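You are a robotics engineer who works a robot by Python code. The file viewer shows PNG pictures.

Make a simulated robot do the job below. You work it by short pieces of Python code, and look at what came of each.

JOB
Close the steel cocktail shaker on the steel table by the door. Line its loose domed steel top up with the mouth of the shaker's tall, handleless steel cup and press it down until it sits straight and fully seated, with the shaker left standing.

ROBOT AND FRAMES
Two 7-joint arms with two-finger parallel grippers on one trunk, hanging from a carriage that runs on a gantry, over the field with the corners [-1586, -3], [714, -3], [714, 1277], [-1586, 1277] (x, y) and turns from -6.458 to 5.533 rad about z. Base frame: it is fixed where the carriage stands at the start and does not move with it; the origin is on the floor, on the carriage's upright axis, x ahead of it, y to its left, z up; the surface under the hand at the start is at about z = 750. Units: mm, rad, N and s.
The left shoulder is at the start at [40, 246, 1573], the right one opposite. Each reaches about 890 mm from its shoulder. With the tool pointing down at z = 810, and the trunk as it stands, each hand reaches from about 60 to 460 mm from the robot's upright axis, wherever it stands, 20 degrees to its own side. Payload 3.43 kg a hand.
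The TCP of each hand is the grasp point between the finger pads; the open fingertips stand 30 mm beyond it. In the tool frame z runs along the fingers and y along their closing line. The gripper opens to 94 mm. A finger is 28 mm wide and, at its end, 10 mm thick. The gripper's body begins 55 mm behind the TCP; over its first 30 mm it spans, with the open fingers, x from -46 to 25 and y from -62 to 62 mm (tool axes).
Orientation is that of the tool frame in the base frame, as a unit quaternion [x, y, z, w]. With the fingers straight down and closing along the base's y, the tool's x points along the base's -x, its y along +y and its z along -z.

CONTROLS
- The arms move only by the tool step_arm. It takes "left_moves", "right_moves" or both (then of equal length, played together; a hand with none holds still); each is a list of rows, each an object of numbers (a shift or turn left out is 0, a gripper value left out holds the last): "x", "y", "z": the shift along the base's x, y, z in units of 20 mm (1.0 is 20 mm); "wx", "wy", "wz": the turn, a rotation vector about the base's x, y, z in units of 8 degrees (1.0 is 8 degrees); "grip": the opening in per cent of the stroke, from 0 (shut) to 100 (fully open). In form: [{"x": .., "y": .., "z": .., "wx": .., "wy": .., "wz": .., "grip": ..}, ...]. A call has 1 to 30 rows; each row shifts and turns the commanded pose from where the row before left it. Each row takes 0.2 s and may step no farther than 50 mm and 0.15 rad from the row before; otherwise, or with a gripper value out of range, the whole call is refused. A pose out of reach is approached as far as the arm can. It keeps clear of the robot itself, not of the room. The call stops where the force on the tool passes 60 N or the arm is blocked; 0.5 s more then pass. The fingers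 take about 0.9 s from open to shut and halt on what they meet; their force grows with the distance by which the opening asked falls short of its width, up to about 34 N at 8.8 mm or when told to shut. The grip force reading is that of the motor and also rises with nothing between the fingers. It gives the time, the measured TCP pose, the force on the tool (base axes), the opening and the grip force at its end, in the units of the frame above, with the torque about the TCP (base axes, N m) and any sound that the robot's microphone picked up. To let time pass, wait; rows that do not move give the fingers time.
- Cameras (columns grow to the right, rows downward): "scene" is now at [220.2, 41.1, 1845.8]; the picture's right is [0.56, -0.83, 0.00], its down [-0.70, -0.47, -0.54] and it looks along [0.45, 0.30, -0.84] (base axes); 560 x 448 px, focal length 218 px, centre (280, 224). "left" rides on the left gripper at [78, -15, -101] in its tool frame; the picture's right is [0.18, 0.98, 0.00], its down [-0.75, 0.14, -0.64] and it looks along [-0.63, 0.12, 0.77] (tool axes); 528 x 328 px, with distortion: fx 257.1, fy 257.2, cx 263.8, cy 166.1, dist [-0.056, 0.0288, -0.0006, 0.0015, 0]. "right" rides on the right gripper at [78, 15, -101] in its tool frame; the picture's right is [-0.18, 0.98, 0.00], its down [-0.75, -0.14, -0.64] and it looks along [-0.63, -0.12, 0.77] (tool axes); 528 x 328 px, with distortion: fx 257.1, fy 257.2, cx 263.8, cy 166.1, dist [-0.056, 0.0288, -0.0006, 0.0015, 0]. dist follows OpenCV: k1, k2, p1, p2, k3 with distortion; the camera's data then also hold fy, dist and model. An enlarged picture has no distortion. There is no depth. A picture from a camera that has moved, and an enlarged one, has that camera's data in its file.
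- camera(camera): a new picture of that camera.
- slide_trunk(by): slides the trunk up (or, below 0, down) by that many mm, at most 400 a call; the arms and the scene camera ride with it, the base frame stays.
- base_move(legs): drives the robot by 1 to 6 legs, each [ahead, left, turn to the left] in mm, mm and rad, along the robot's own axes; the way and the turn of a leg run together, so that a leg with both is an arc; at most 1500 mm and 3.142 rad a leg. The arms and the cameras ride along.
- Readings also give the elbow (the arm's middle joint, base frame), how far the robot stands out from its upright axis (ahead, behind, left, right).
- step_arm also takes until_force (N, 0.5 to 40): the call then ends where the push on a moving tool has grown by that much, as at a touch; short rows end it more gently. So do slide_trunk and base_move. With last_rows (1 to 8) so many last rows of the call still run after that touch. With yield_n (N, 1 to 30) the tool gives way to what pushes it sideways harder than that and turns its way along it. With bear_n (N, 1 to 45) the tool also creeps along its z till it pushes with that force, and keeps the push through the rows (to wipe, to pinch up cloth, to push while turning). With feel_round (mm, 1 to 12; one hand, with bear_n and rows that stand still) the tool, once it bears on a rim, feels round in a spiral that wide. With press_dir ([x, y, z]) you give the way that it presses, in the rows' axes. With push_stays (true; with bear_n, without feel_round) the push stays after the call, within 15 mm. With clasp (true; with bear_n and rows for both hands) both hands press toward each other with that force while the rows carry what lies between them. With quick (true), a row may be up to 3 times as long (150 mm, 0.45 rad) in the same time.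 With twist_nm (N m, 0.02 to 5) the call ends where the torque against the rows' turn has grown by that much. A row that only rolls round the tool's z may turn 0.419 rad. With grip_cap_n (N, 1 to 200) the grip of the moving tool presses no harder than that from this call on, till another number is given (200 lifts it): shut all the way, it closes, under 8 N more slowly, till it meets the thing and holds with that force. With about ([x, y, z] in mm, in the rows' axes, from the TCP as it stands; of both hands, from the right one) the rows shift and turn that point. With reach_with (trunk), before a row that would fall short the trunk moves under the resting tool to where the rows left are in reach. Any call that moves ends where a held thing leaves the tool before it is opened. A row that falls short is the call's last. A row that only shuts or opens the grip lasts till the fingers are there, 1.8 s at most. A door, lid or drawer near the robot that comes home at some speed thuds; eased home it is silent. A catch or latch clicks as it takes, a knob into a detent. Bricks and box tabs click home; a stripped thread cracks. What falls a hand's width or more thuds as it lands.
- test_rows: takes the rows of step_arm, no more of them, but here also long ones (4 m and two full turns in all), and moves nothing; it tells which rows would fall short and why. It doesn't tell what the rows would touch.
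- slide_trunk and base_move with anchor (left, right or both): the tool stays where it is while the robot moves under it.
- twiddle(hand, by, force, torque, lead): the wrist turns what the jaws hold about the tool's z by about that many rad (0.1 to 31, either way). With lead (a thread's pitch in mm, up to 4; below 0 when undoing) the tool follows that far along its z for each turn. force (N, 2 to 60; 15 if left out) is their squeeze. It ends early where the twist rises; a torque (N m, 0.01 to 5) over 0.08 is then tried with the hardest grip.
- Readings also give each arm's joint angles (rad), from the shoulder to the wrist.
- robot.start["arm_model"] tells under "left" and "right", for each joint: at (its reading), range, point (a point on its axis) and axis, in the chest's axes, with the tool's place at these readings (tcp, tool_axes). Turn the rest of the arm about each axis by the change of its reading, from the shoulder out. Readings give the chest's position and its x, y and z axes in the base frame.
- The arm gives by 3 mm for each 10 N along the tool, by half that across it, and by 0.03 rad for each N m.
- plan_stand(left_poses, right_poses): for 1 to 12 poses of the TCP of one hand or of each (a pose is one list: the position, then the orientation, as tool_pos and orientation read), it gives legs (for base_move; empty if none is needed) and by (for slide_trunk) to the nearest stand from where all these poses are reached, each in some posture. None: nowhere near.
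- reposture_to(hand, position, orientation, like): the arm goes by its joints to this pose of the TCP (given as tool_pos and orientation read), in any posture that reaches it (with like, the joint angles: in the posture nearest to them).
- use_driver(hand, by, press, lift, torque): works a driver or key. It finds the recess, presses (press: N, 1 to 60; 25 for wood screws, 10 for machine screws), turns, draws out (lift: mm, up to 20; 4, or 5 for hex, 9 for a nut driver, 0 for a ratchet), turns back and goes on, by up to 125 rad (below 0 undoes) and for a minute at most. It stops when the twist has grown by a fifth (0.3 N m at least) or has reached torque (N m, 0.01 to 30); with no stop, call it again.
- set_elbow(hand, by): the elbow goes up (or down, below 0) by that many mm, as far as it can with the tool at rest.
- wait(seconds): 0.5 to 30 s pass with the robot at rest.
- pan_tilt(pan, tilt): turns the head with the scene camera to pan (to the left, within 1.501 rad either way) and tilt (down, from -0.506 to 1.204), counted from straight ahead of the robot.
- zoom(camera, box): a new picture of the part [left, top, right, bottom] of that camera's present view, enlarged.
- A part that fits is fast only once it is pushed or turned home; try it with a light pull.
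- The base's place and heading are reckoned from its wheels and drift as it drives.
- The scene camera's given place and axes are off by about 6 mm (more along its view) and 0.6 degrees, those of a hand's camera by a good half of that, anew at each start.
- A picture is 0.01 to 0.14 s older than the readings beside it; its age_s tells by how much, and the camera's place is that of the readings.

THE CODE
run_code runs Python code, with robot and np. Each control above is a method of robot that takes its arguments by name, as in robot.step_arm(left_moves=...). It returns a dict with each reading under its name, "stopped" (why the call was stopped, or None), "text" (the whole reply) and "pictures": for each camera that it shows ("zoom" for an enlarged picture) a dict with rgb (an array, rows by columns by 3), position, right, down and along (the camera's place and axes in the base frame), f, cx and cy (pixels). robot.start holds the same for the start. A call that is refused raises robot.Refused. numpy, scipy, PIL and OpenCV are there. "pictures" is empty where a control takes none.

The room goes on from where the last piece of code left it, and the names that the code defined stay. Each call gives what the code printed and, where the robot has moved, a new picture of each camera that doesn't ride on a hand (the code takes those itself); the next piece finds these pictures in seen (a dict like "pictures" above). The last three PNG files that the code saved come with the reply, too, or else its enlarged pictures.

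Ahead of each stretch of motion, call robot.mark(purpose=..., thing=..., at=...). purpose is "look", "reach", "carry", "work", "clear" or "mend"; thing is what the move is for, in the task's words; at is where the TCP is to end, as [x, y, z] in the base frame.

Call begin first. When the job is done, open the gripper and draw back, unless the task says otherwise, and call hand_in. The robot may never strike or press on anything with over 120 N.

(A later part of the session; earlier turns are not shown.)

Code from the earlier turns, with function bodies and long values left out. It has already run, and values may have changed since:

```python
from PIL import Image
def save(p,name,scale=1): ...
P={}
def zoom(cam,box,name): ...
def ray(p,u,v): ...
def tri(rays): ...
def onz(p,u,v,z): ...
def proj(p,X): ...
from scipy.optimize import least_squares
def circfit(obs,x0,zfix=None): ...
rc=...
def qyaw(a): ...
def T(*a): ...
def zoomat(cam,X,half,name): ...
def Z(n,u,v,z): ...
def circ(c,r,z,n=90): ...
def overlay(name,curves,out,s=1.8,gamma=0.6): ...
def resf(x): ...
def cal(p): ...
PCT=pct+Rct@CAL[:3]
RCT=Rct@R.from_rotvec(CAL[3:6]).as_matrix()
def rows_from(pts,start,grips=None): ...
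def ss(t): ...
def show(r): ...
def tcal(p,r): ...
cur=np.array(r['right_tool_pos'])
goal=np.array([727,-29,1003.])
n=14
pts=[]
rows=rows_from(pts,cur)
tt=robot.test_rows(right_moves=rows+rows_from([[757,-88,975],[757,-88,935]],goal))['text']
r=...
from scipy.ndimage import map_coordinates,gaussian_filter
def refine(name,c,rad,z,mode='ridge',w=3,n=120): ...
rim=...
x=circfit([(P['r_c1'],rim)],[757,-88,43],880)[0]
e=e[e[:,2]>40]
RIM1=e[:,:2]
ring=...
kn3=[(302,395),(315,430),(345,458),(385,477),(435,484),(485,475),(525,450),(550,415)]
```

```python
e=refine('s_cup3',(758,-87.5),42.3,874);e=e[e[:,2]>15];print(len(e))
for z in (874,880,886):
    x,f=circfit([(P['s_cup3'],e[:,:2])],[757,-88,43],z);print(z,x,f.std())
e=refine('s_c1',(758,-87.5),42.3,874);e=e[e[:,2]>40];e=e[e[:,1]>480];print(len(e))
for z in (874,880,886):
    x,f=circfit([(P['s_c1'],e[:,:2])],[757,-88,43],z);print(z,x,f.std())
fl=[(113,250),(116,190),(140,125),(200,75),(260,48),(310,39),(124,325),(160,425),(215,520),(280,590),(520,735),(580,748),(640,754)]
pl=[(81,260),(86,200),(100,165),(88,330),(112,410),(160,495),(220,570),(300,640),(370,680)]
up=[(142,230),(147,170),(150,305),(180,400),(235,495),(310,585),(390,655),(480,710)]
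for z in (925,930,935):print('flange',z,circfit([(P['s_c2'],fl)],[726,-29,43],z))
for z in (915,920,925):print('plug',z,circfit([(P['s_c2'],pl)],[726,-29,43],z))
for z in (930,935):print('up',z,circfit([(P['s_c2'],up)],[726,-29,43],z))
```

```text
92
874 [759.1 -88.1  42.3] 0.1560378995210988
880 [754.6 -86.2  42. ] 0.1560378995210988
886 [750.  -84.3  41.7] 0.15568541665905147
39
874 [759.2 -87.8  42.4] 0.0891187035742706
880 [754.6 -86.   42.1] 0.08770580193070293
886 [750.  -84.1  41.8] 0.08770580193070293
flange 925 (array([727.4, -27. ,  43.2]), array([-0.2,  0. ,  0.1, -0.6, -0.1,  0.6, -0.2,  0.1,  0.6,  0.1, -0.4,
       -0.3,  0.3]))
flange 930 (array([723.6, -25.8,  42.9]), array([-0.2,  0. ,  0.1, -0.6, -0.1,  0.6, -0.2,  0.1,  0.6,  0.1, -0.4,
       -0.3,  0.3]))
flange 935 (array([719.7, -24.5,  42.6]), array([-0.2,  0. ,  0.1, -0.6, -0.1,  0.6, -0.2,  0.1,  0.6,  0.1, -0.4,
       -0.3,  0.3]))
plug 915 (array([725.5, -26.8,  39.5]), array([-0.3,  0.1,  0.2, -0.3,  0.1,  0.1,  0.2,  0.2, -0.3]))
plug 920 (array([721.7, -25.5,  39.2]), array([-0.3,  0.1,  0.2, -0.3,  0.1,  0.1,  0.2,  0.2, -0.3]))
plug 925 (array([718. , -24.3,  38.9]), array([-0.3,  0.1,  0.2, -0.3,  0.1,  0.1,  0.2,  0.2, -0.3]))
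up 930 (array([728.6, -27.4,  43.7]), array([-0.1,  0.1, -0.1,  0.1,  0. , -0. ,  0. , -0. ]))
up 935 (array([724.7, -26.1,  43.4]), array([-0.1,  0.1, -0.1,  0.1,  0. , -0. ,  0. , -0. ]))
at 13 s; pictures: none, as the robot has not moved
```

```python
e=refine('r_c1',(725.5,-29.4),43.6,930,mode='edge',w=1.2,n=160);e=e[(e[:,1]<335)&(e[:,2]>4)];RING1=e[:,:2];print(len(e))
e=refine('s_c1',(759.2,-87.8),42.4,874);e=e[(e[:,2]>40)&(e[:,1]>480)];SRIM1=e[:,:2]
def onzv(p,pts,z,off=0):
    pts=np.array(pts)/1.8
    d=p['along']+np.outer((pts[:,0]-p['cx'])/p['f'],p['right'])+np.outer((pts[:,1]-p['cy'])/p['f'],p['down'])
    o=p['position']+off
    return o+d*((z-o[2])/d[:,2])[:,None]
def cres(p,pts,c,rad,z,off=0):
    X=onzv(p,pts,z,off);return np.hypot(X[:,0]-c[0],X[:,1]-c[1])-rad
def sil(p,pts,c,rad,z,h,off=0):
    return np.min([cres(p,pts,c,rad,z+k*h,off) for k in np.linspace(0,1,9)],0)
def res(x):
    c=x[0:2];z0,Rr,h=x[2:5];cc=x[5:7];zc,Rc_=x[7:9];off=x[9:12];rp,dp=x[12:14]
    return np.r_[sil(P['r_c1'],RING1,c,Rr,z0,h)/.3,cres(P['r_c1'],RIM1,cc,Rc_,zc)/.3,
      sil(P['s_c2'],fl,c,Rr,z0,h,off)/.3,cres(P['s_c2'],up,c,Rr,z0+h,off)/.3,cres(P['s_c2'],pl,c,rp,z0-dp,off)/.3,cres(P['s_c1'],SRIM1,cc,Rc_,zc,off)/.3,off/8]
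s=least_squares(res,[726,-29,928,43.3,6,750,-87,885,42,0,0,0,39.5,12],loss='soft_l1')
x=s.x;print(x.round(2),s.fun.std());print('delta',x[5:8]-x[0:3])
overlay('s_c2',[circ(x[:2],x[3],x[2])-x[9:12],circ(x[:2],x[3],x[2]+x[4])-x[9:12],circ(x[:2],x[12],x[2]-x[13])-x[9:12]],'o1.png')
overlay('r_c1',[circ(x[:2],x[3],x[2]),circ(x[:2],x[3],x[2]+x[4]),circ(x[5:7],x[8],x[7])],'o2.png')
FIT=x.copy();T1=np.array(r['right_tool_pos'])
```

```text
75
[724.99 -29.57 928.54  42.91   5.77 748.37 -86.57 888.56  41.55   1.13
  -3.56  -1.05  39.33  12.34] 0.47834655675460297
delta [ 23.37990054 -56.99299369 -39.98155464]
at 13 s; pictures: o1.png, o2.png
```

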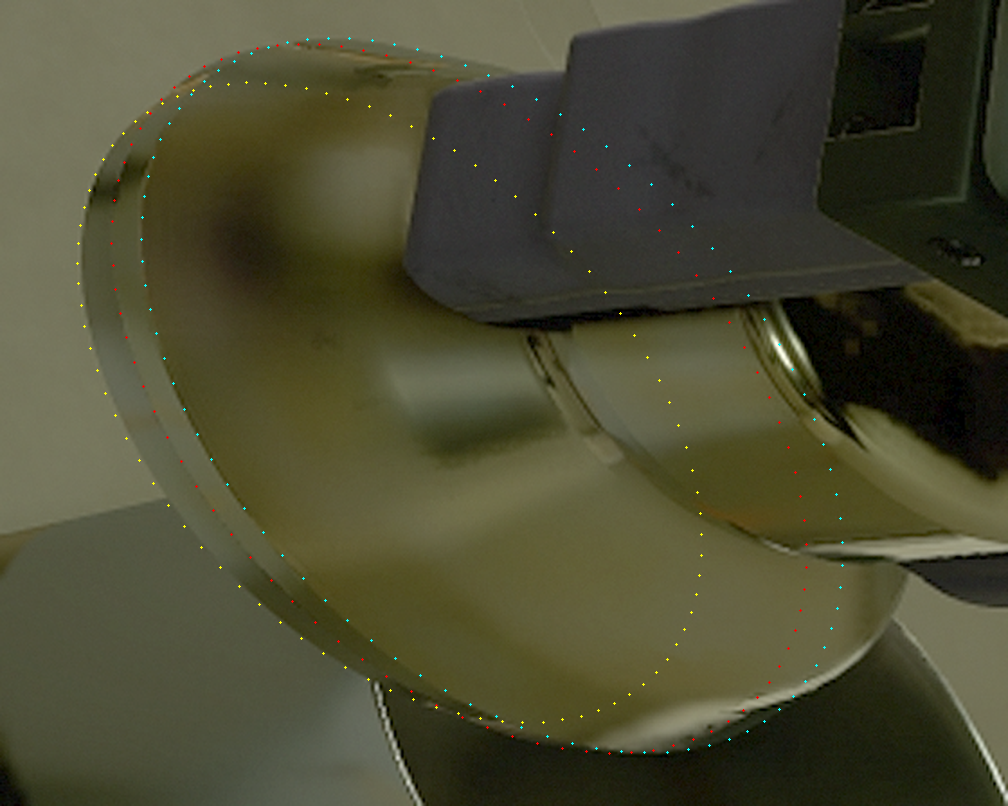

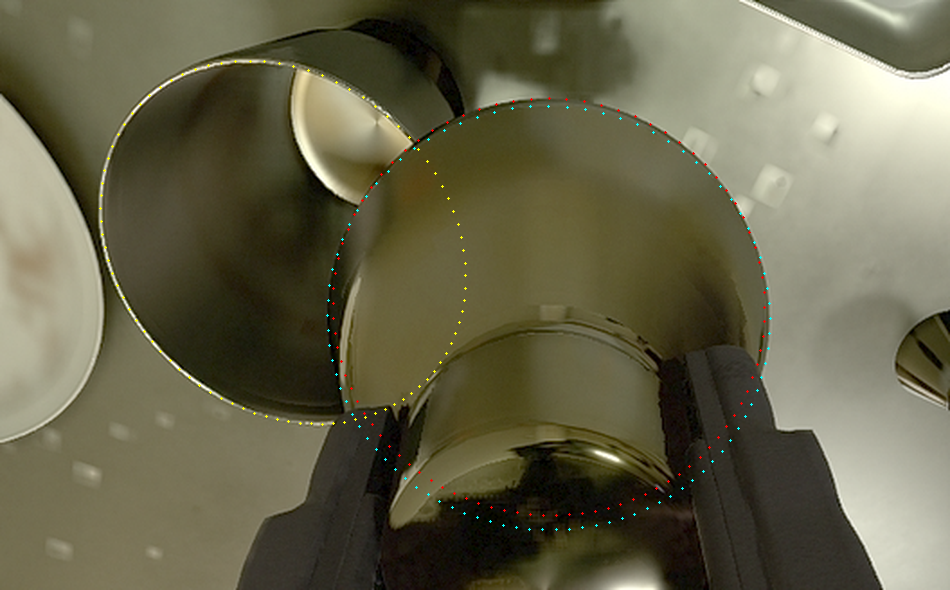

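```python
cur=np.array(r['right_tool_pos']);goal=cur+[23.6,-57.1,-20]
n=5;pts=[cur+(goal-cur)*np.array([ss(i/n/0.9),ss(i/n/0.9),ss(i/n)]) for i in range(1,n+1)]
robot.mark(purpose='carry',thing="shaker's domed steel top",at=goal.tolist())
r=robot.step_arm(right_moves=rows_from(pts,cur));show(r)
d=np.array(r['right_tool_pos'])-T1;x=FIT
P['r_c2']=tcal(robot.zoom(camera='right',box=[175,10,345,115])['pictures']['zoom'],r)
cs=[circ(x[:2]+d[:2],x[3],x[2]+d[2]),circ(x[:2]+d[:2],x[12],x[2]-x[13]+d[2]),circ(x[5:7],x[8],x[7])]
overlay('r_c2',cs,'o2.png')
zoomat('scene',[745,-84,900],20,'s_c3');overlay('s_c3',[],'o1.png');overlay('s_c3',[c-x[9:12] for c in cs],'o3.png')
```

```text
{'stopped': None, 'time': 14.1, 'right_tool_pos': [749.0, -86.6, 981.4], 'right_orientation': [-0.286, 0.958, 0.002, 0.002], 'right_force': [0.0, 0.1, -1.1], 'right_wrist_torque': [0.01, -0.01, -0.01], 'right_gripper_width': 46.2, 'right_gripper_force': 33.2, 'right_joint angles': [1.438, 0.738, -1.874, 0.813, -1.21, 0.194, 1.696], 'right_elbow': [505.0, -209.7, 1341.2], "right joints allow a turn about the tool's z of": [1.571, -5.061]}
at 14 s; pictures: scene, s_c3.png, o1.png, o3.png
```

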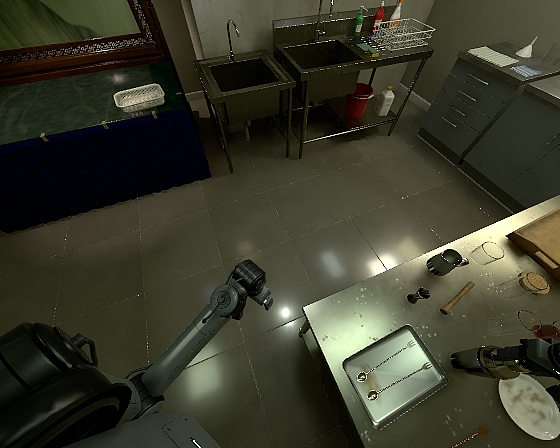

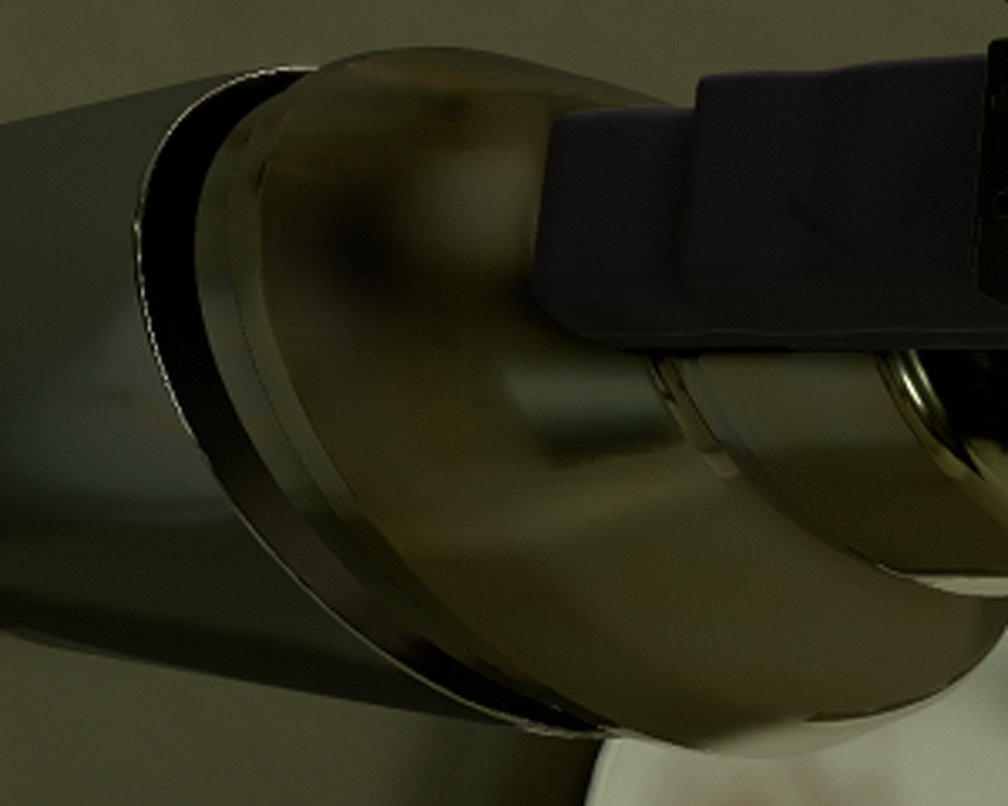

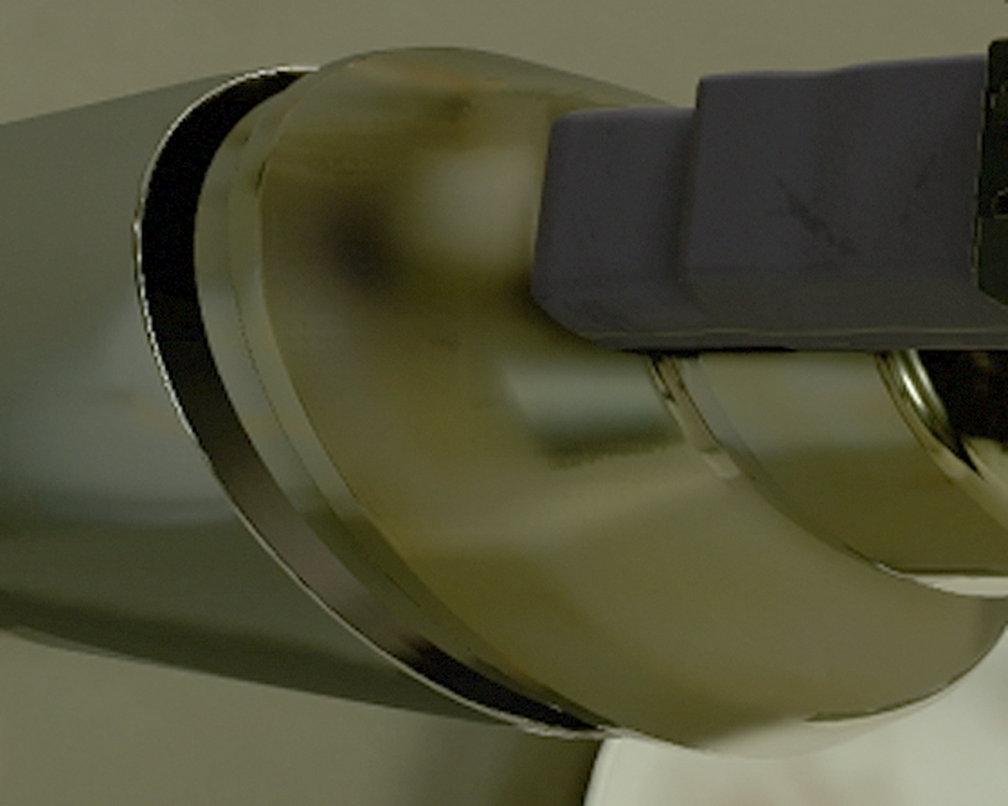

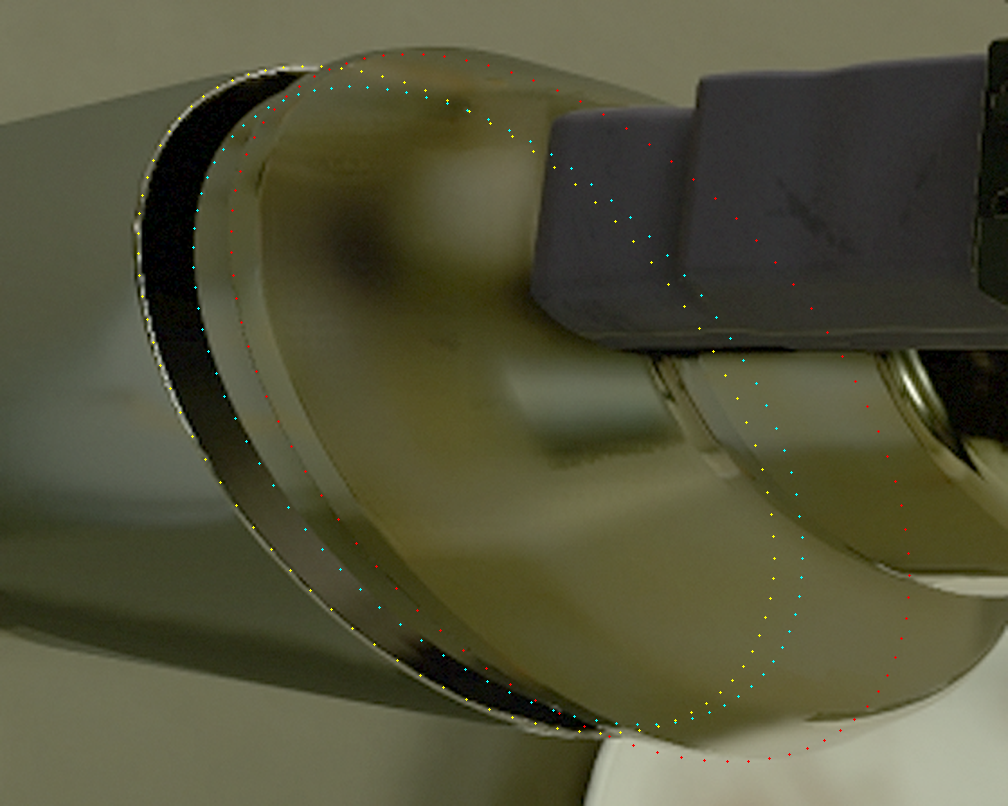

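```python
overlay('r_c2',[],'o1.png');overlay('r_c2',cs,'o2.png')
```

```text
at 14 s; pictures: o1.png, o2.png
```

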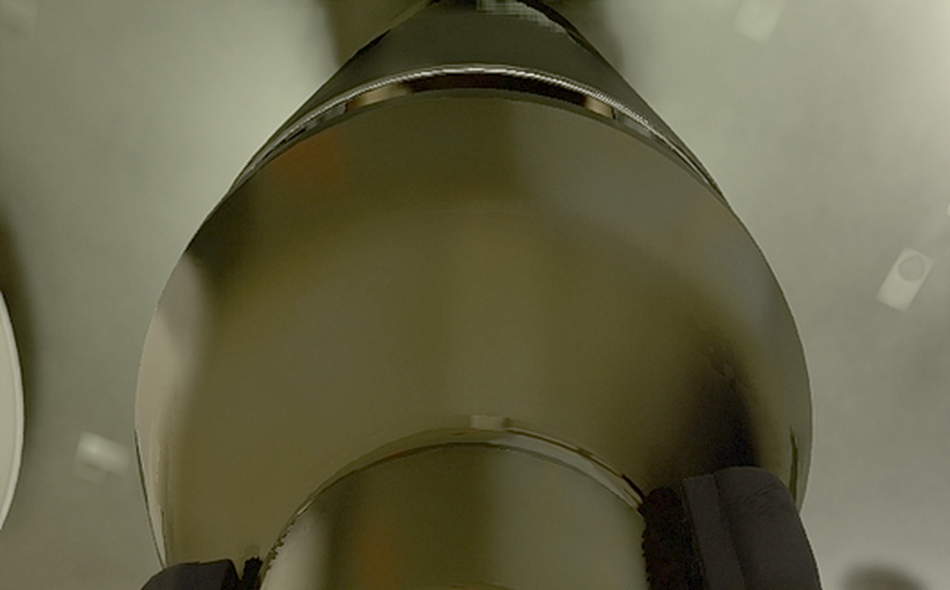

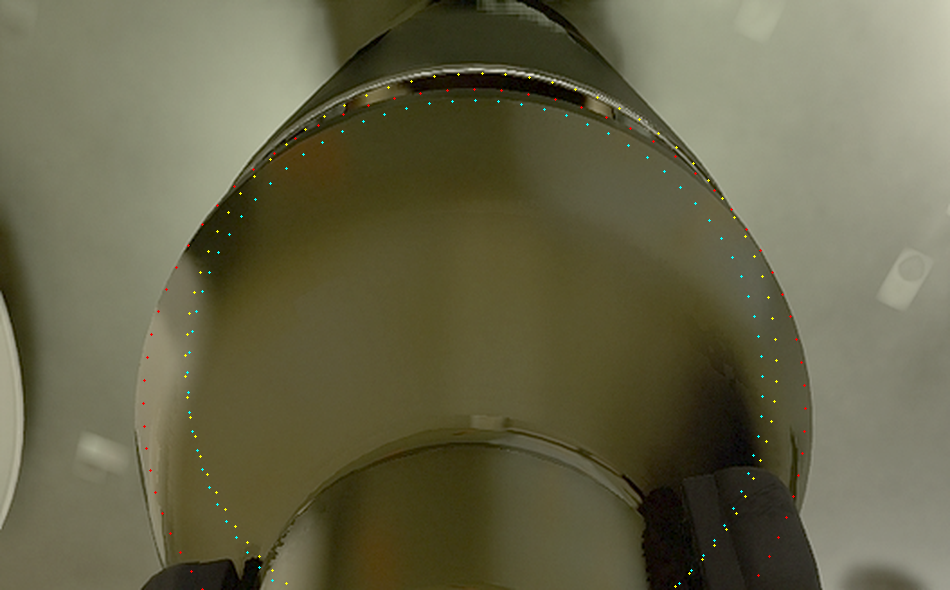

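```python
robot.mark(purpose='work',thing="shaker's domed steel top",at=[749,-86.6,962])
r=robot.step_arm(right_moves=[dict(z=-0.2)]*2+[dict(z=-0.125)]*7,until_force=12);show(r)
def look(tag):
    P['r_'+tag]=tcal(robot.zoom(camera='right',box=[175,10,345,115])['pictures']['zoom'],r);overlay('r_'+tag,[],'o2.png')
    zoomat('scene',[745,-84,900],20,'s_'+tag);overlay('s_'+tag,[],'s_'+tag+'.png')
look('p1')
```

```text
{'stopped': "stopped in row 9 (right hand): the force on the tool changed by as much as was asked; the commanded pose now lies on the row's line, as far along as the tool got", 'time': 16.6, 'right_tool_pos': [749.1, -84.5, 962.2], 'right_orientation': [-0.286, 0.958, 0.001, 0.001], 'right_force': [-0.5, 0.3, 0.6], 'right_wrist_torque': [-0.06, -0.01, -0.03], 'right_gripper_width': 46.2, 'right_gripper_force': 33.6, 'right_joint angles': [1.398, 0.707, -1.874, 0.754, -1.18, 0.204, 1.681], 'right_elbow': [505.9, -198.3, 1327.4], "right joints allow a turn about the tool's z of": [1.571, -5.061]}
stopped in row 9 (right hand): the force on the tool changed by as much as was asked; the commanded pose now lies on the row's line, as far along as the tool got
at 17 s; pictures: scene, o2.png, s_p1.png
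```

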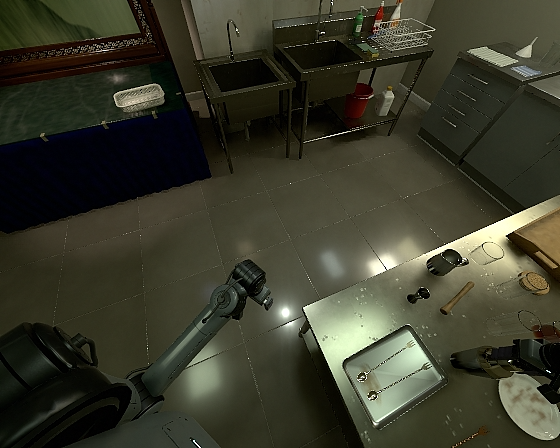

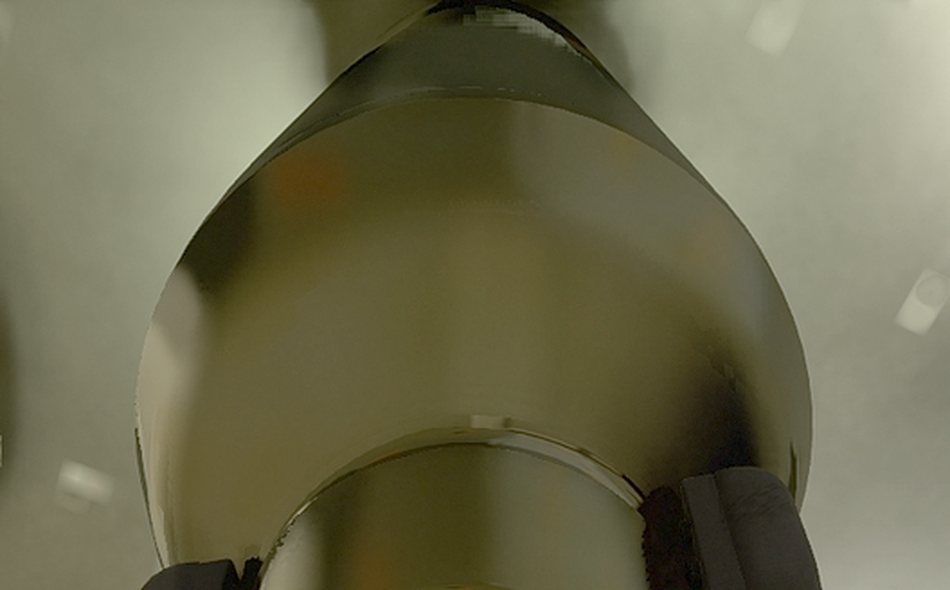

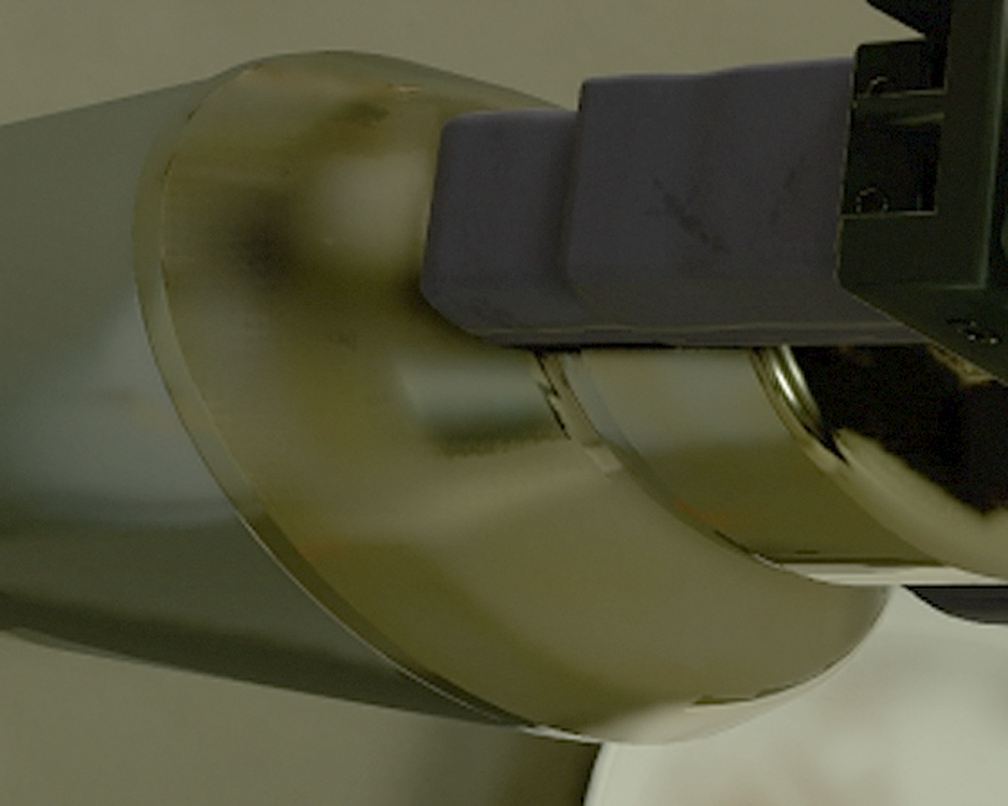

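```python
robot.mark(purpose='work',thing="shaker's domed steel top",at=[749,-85,960])
r=robot.step_arm(right_moves=[{}]*6,bear_n=40);show(r)
look('p2')
```

```text
{'stopped': None, 'time': 18.0, 'right_tool_pos': [753.7, -83.8, 962.1], 'right_orientation': [-0.284, 0.959, 0.005, -0.001], 'right_force': [-6.5, -1.0, 39.5], 'right_mean force': [-4.75, -0.15, 28.42], 'right_wrist_torque': [-0.01, 0.48, -0.02], 'right_gripper_width': 46.2, 'right_gripper_force': 33.4, 'right_joint angles': [1.389, 0.686, -1.874, 0.709, -1.183, 0.229, 1.663], 'right_elbow': [502.5, -194.9, 1324.0], "right joints allow a turn about the tool's z of": [1.571, -5.061]}
at 18 s; pictures: scene, o2.png, s_p2.png
```

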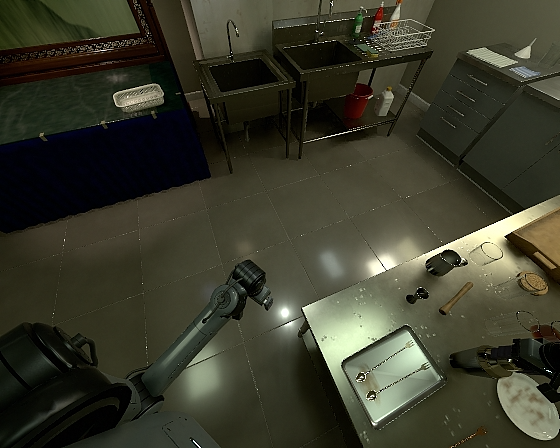

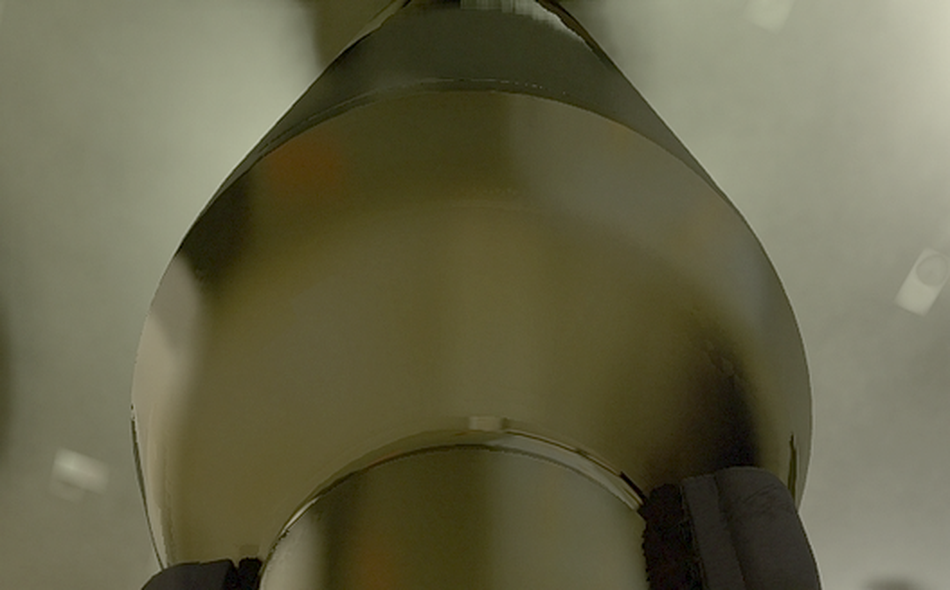

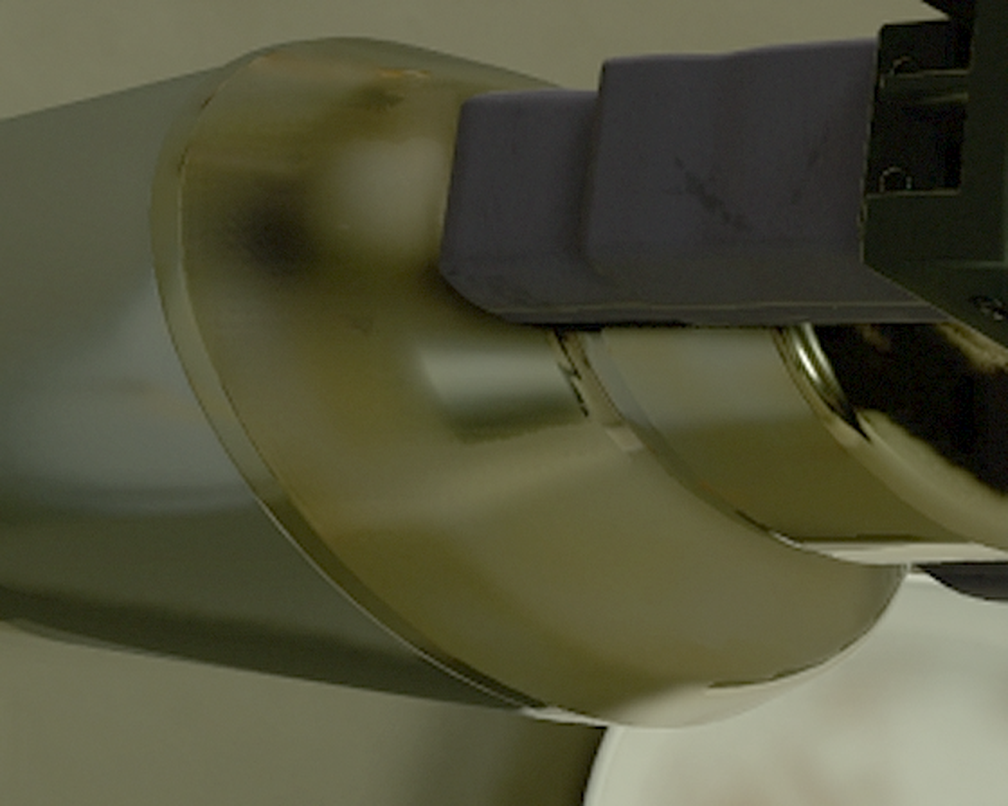

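```python
r=robot.wait(seconds=0.5);show(r)
zoomat('scene',[749,-85,840],34,'s_all');overlay('s_all',[circ(FIT[5:7],FIT[3],FIT[7])-FIT[9:12]],'s_all.png')
```

```text
{'stopped': None, 'time': 18.5, 'right_tool_pos': [753.7, -83.8, 962.1], 'right_orientation': [-0.284, 0.959, 0.006, 0.0], 'right_force': [-5.7, 0.2, 38.1], 'right_mean force': [-5.99, -0.33, 39.02], 'right_wrist_torque': [-0.03, 0.49, -0.01], 'right_gripper_width': 46.2, 'right_gripper_force': 33.5, 'right_joint angles': [1.389, 0.688, -1.874, 0.71, -1.183, 0.229, 1.663], 'right_elbow': [502.5, -194.9, 1324.0]}
at 19 s; pictures: scene, s_all.png
```

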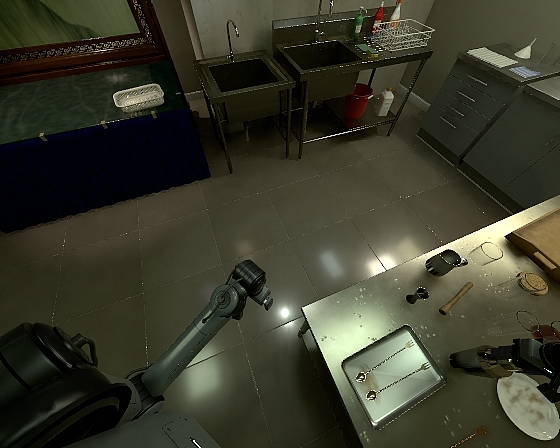

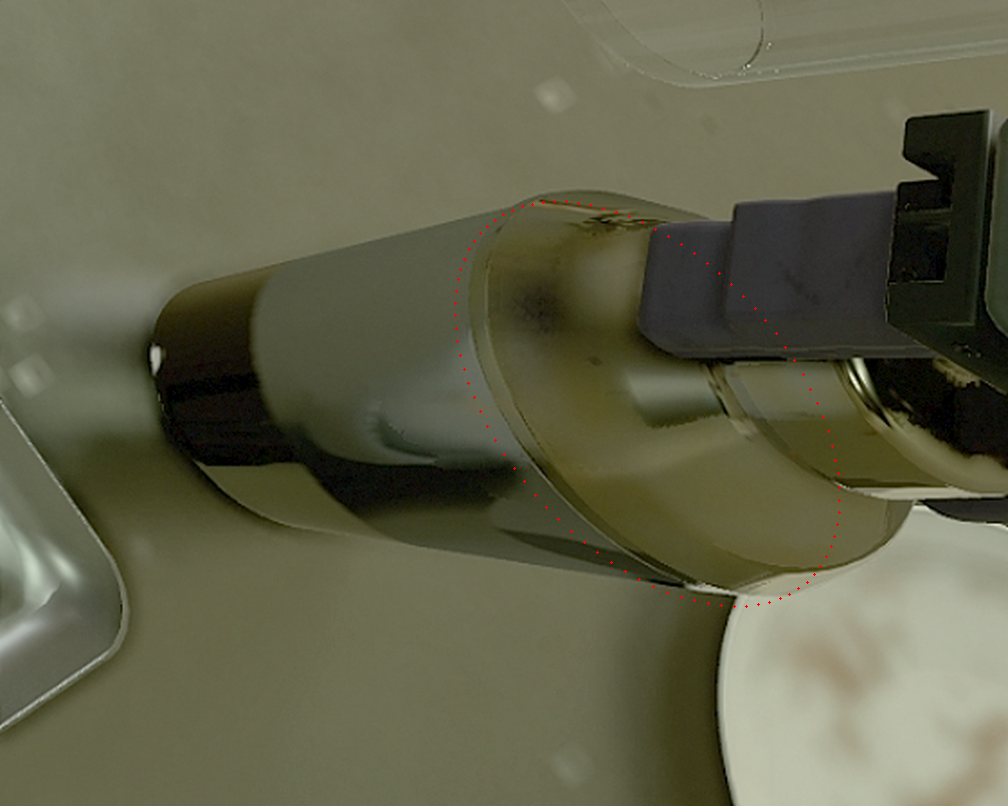

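```python
robot.mark(purpose='work',thing="shaker's domed steel top",at=[749,-85,966])
r=robot.step_arm(right_moves=[dict(z=-0+0.2)]*3+[dict(z=0.15)]+[{}]*3);show(r)
zoomat('scene',[749,-85,840],34,'s_all2');overlay('s_all2',[circ(FIT[5:7],FIT[3],FIT[7])-FIT[9:12]],'s_all2.png')
look('p3')
```

```text
{'stopped': None, 'time': 20.0, 'right_tool_pos': [750.8, -85.1, 962.8], 'right_orientation': [-0.286, 0.958, 0.004, 0.005], 'right_force': [-0.3, 1.1, 2.9], 'right_mean force': [-0.4, 0.67, 3.04], 'right_wrist_torque': [0.17, -0.09, 0.04], 'right_gripper_width': 46.2, 'right_gripper_force': 33.5, 'right_joint angles': [1.391, 0.712, -1.857, 0.752, -1.178, 0.197, 1.672], 'right_elbow': [503.9, -198.3, 1325.9], "right joints allow a turn about the tool's z of": [1.571, -5.061]}
at 20 s; pictures: scene, s_all2.png, o2.png, s_p3.png
```

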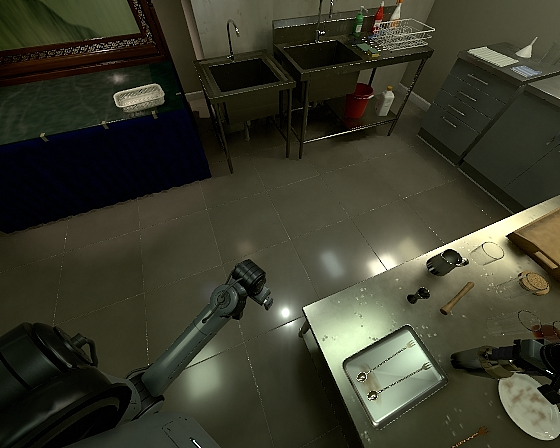

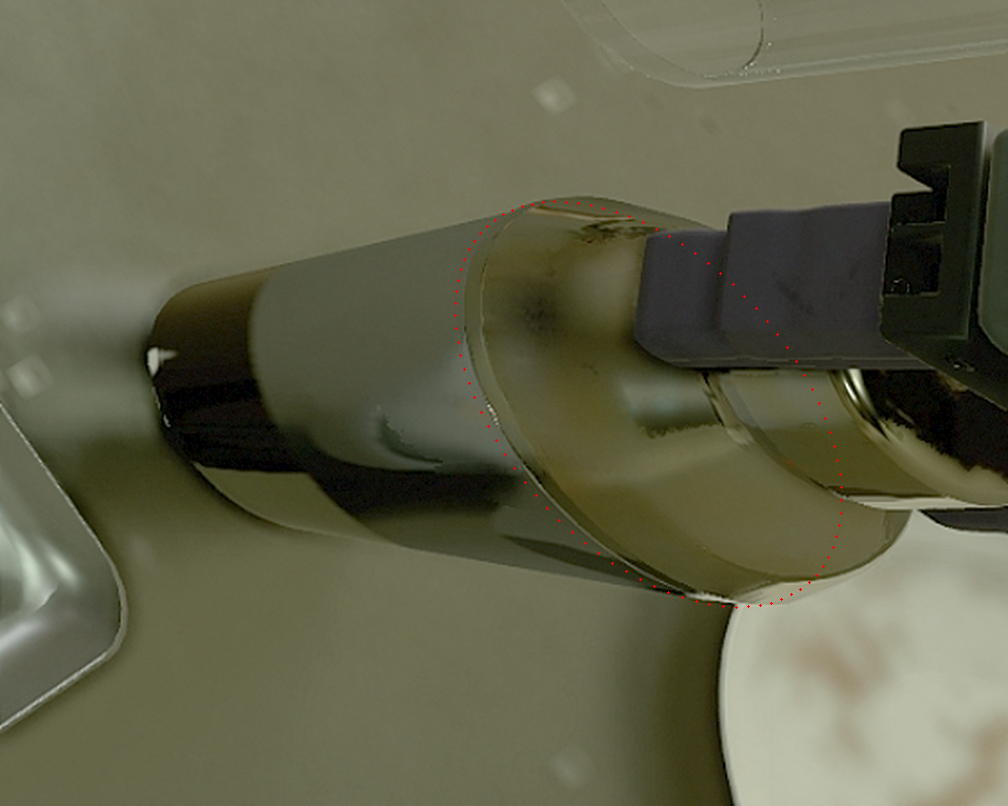

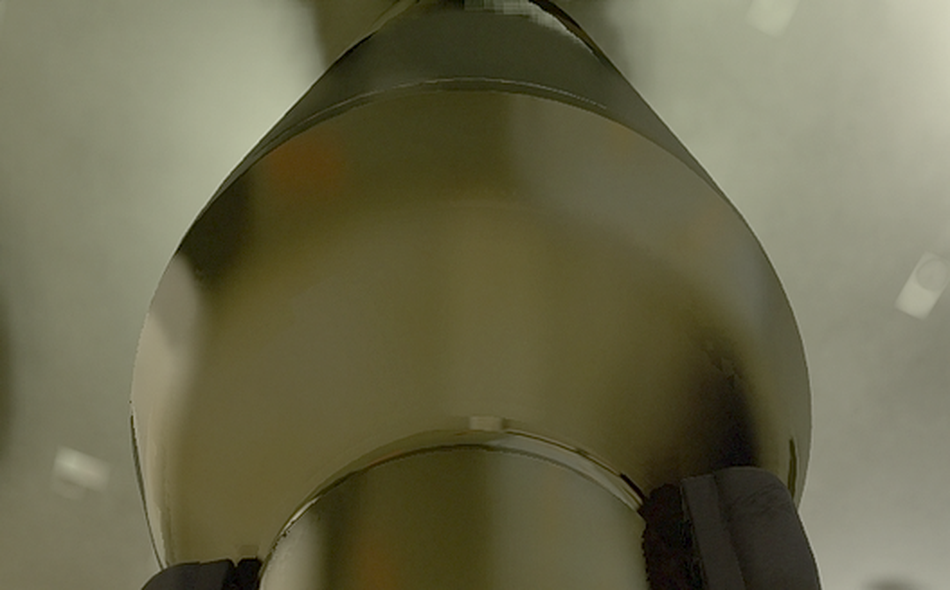

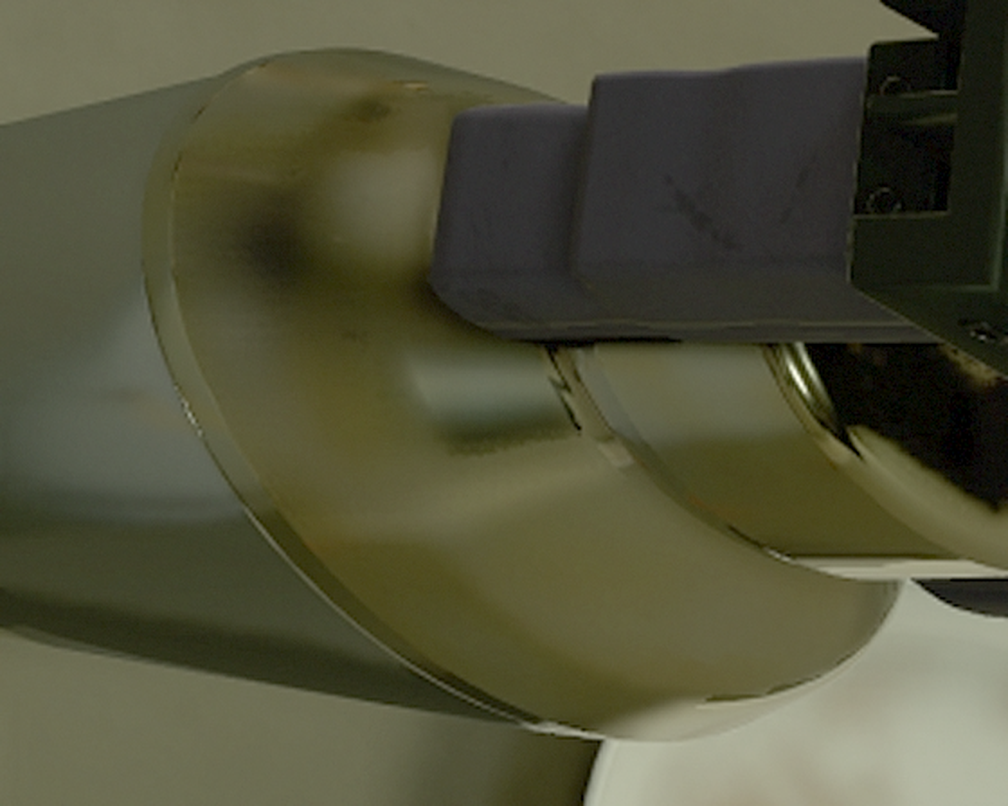

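```python
robot.mark(purpose='work',thing="shaker's domed steel top",at=[750,-85,967])
r=robot.step_arm(right_moves=[dict(z=0.15)]*2+[{}]*4);show(r)
zoomat('scene',[749,-85,840],34,'s_all3');overlay('s_all3',[circ(FIT[5:7],FIT[3],FIT[7])-FIT[9:12]],'s_all3.png')
look('p4')
```

```text
{'stopped': None, 'time': 21.3, 'right_tool_pos': [749.8, -86.7, 966.3], 'right_orientation': [-0.286, 0.958, 0.0, 0.001], 'right_force': [0.5, 0.9, -1.1], 'right_mean force': [0.1, 0.34, -0.96], 'right_wrist_torque': [-0.02, 0.0, -0.04], 'right_gripper_width': 46.2, 'right_gripper_force': 33.0, 'right_joint angles': [1.398, 0.717, -1.857, 0.761, -1.192, 0.192, 1.674], 'right_elbow': [503.5, -201.4, 1328.5], "right joints allow a turn about the tool's z of": [1.571, -5.061]}
at 21 s; pictures: scene, s_all3.png, o2.png, s_p4.png
```

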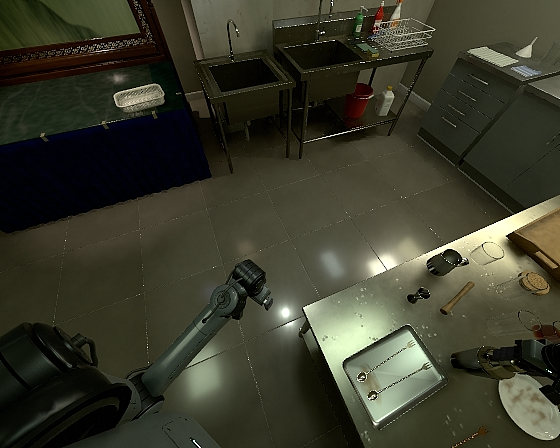

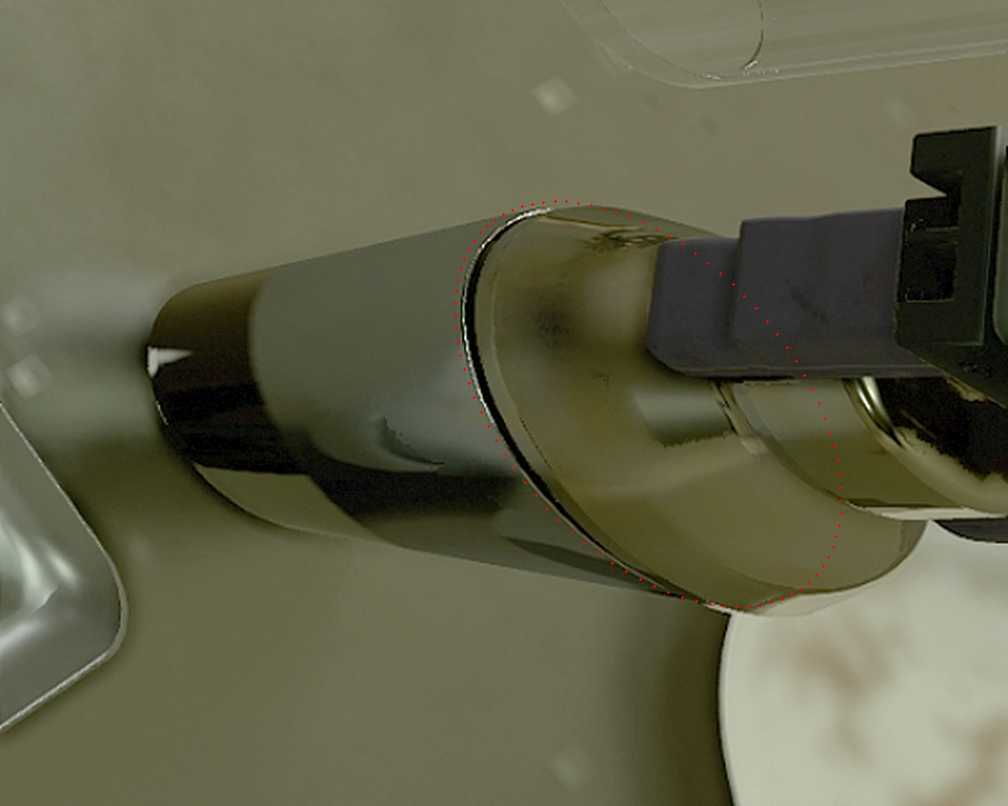

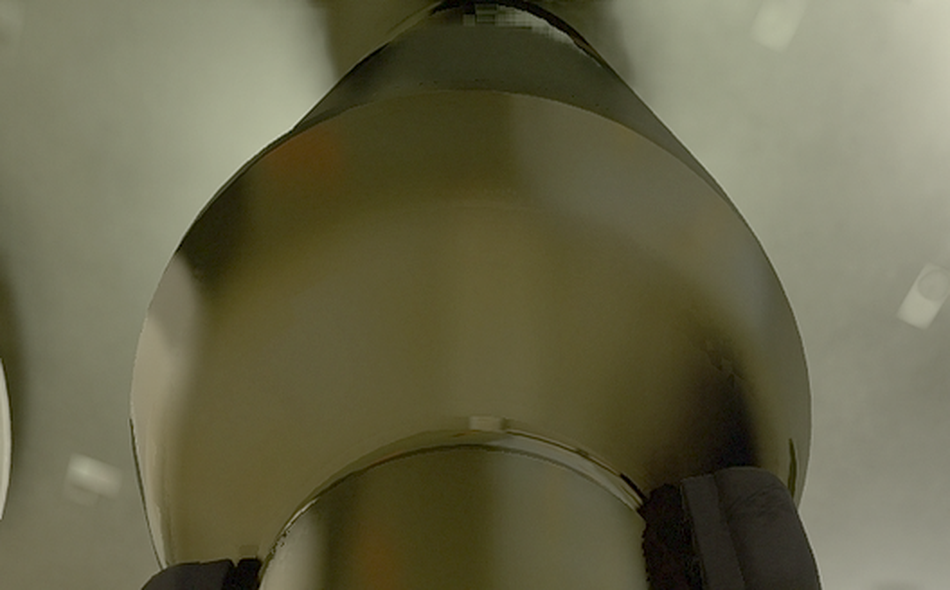

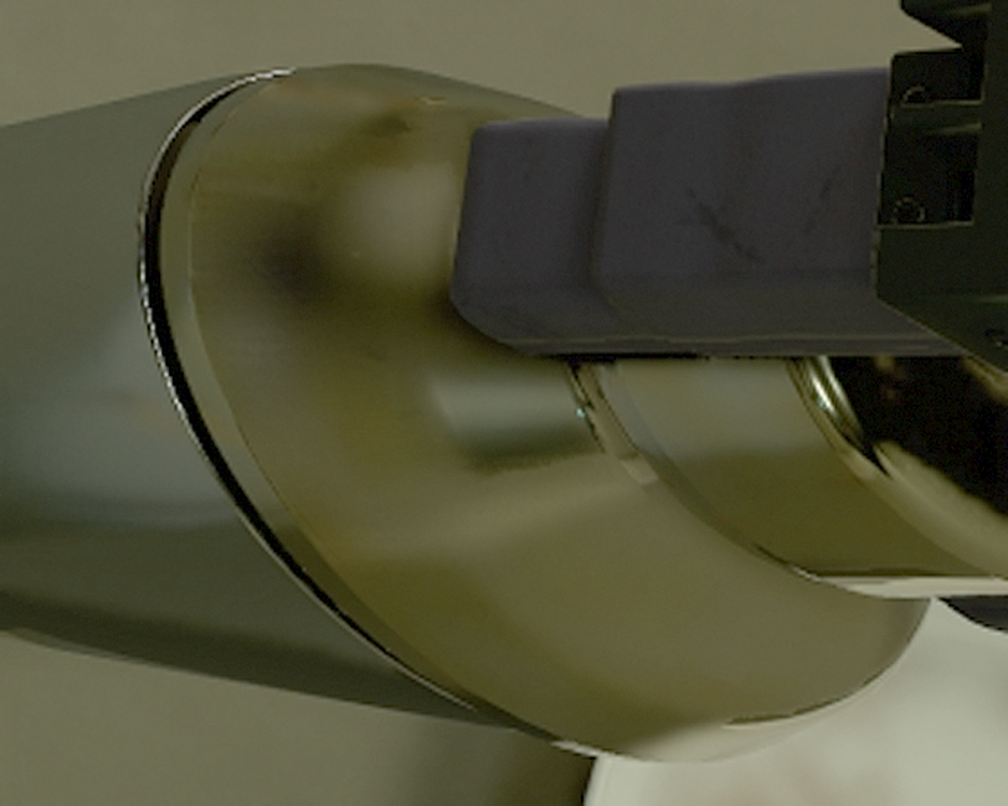

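```python
P['r_g4']=tcal(robot.zoom(camera='right',box=[110,20,440,225])['pictures']['zoom'],r)
def toolframe(p):
    q=dict(p);q['position']=PCT*np.array([-1,1,-1]);M=np.diag([-1,1,-1])@RCT;q['right'],q['down'],q['along']=M.T;return q
for n in ('r_c2','r_p1','r_p2','r_p3','r_p4'):
    P['t']=toolframe(P[n])
    e=refine('t',(-1.5,0),42.9,-68,mode='edge',w=1.6,n=240);e=e[(e[:,1]>190)&(e[:,1]<440)&(e[:,2]>5)]
    s=least_squares(lambda x:cres(P['t'],e[:,:2],x,42.9,-68),[0,0],loss='soft_l1',f_scale=.1);print(n,len(e),s.x.round(2),s.fun.std().round(2))
for n in ('r_g3','r_g4'):
    P['t']=toolframe(P[n])
    x=circfit([(P['t'],kn3)],[0,0,23],0)[0]
    e=refine('t',x[:2],x[2],0,mode='edge',w=1.5,n=120);e=e[(e[:,1]>462)&(e[:,2]>10)]
    print(n,len(e),x,np.median(cres(P['t'],e[:,:2],x[:2],x[2],0)).round(2))
a=P['r_g3']['rgb'].mean(2);b=P['r_g4']['rgb'].mean(2)
Image.fromarray((255*(np.dstack([a,b,b])/255)**.5).astype(np.uint8)[:290,120:360]).resize((960,1160),Image.LANCZOS).save('d.png')
for n in ('s_c3','s_p4'):
    c=FIT[5:7]-FIT[9:11];z=FIT[7]-FIT[11]
    e=refine(n,c,FIT[8],z,w=2.2,n=240);e=e[(e[:,2]>25)&(e[:,0]<480)&((e[:,0]<300)|(e[:,1]>400))]
    s=least_squares(lambda x:cres(P[n],e[:,:2],x,FIT[8],z),c,loss='soft_l1',f_scale=.1);print(n,len(e),(s.x+FIT[9:11]).round(2),s.fun.std().round(2),P[n]['position'])
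print(r['text'])
```

```text
r_c2 58 [-1.82 -0.27] 0.13
r_p1 59 [-1.86 -0.25] 0.15
r_p2 55 [-2.74 -0.29] 0.12
r_p3 54 [-2.78 -0.37] 0.11
r_p4 54 [-2.8 -0.4] 0.11
r_g3 28 [ 1.2 -0.7 22.8] 0.41
r_g4 30 [ 1.2 -0.7 22.8] 0.69
s_c3 60 [748.15 -86.76] 0.14 [ 161.4  155.3 1657.6]
s_p4 35 [748.66 -87.13] 0.16 [ 161.5  155.3 1657.6]
time: 21.3
left_tool_pos: [157.9, 358.6, 915.1]
left_orientation: [-0.286, 0.958, 0.001, 0.0]
left_force: [0.3, 0.2, 0.2]
left_mean force: [-0.07, 0.15, -0.34]
left_wrist_torque: [0.01, 0.02, 0.03]
left_gripper_width: 94.1
left_gripper_force: 0.0
left_joint angles: [-0.29, 0.038, -0.113, 2.098, 0.014, -1.805, 0.106]
left_elbow: [-163.6, 199.4, 1050.0]
right_tool_pos: [749.8, -86.7, 966.3]
right_orientation: [-0.286, 0.958, 0.0, 0.001]
right_force: [0.5, 0.9, -1.1]
right_mean force: [0.1, 0.34, -0.96]
right_wrist_torque: [-0.02, 0.0, -0.04]
right_gripper_width: 46.2
right_gripper_force: 33.0
right_joint angles: [1.398, 0.717, -1.857, 0.761, -1.192, 0.192, 1.674]
right_elbow: [503.5, -201.4, 1328.5]
right joints allow a turn about the tool's z of: [1.571, -5.061]
trunk travel left (down, up): [-538.0, 243.0]
robot x, y, heading: [1.3, 2.4, 0.585]
stands out: [625.0, 94.0, 309.0, 533.0]
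chest position: [-0.3, 0.0, 1384.8]
chest axes: [[0.8356, 0.5493, 0.0], [-0.5493, 0.8356, 0.0001], [0.0001, -0.0001, 1.0]]
head pan, tilt: [0.599, 1.0]
at 21 s; pictures: d.png
```

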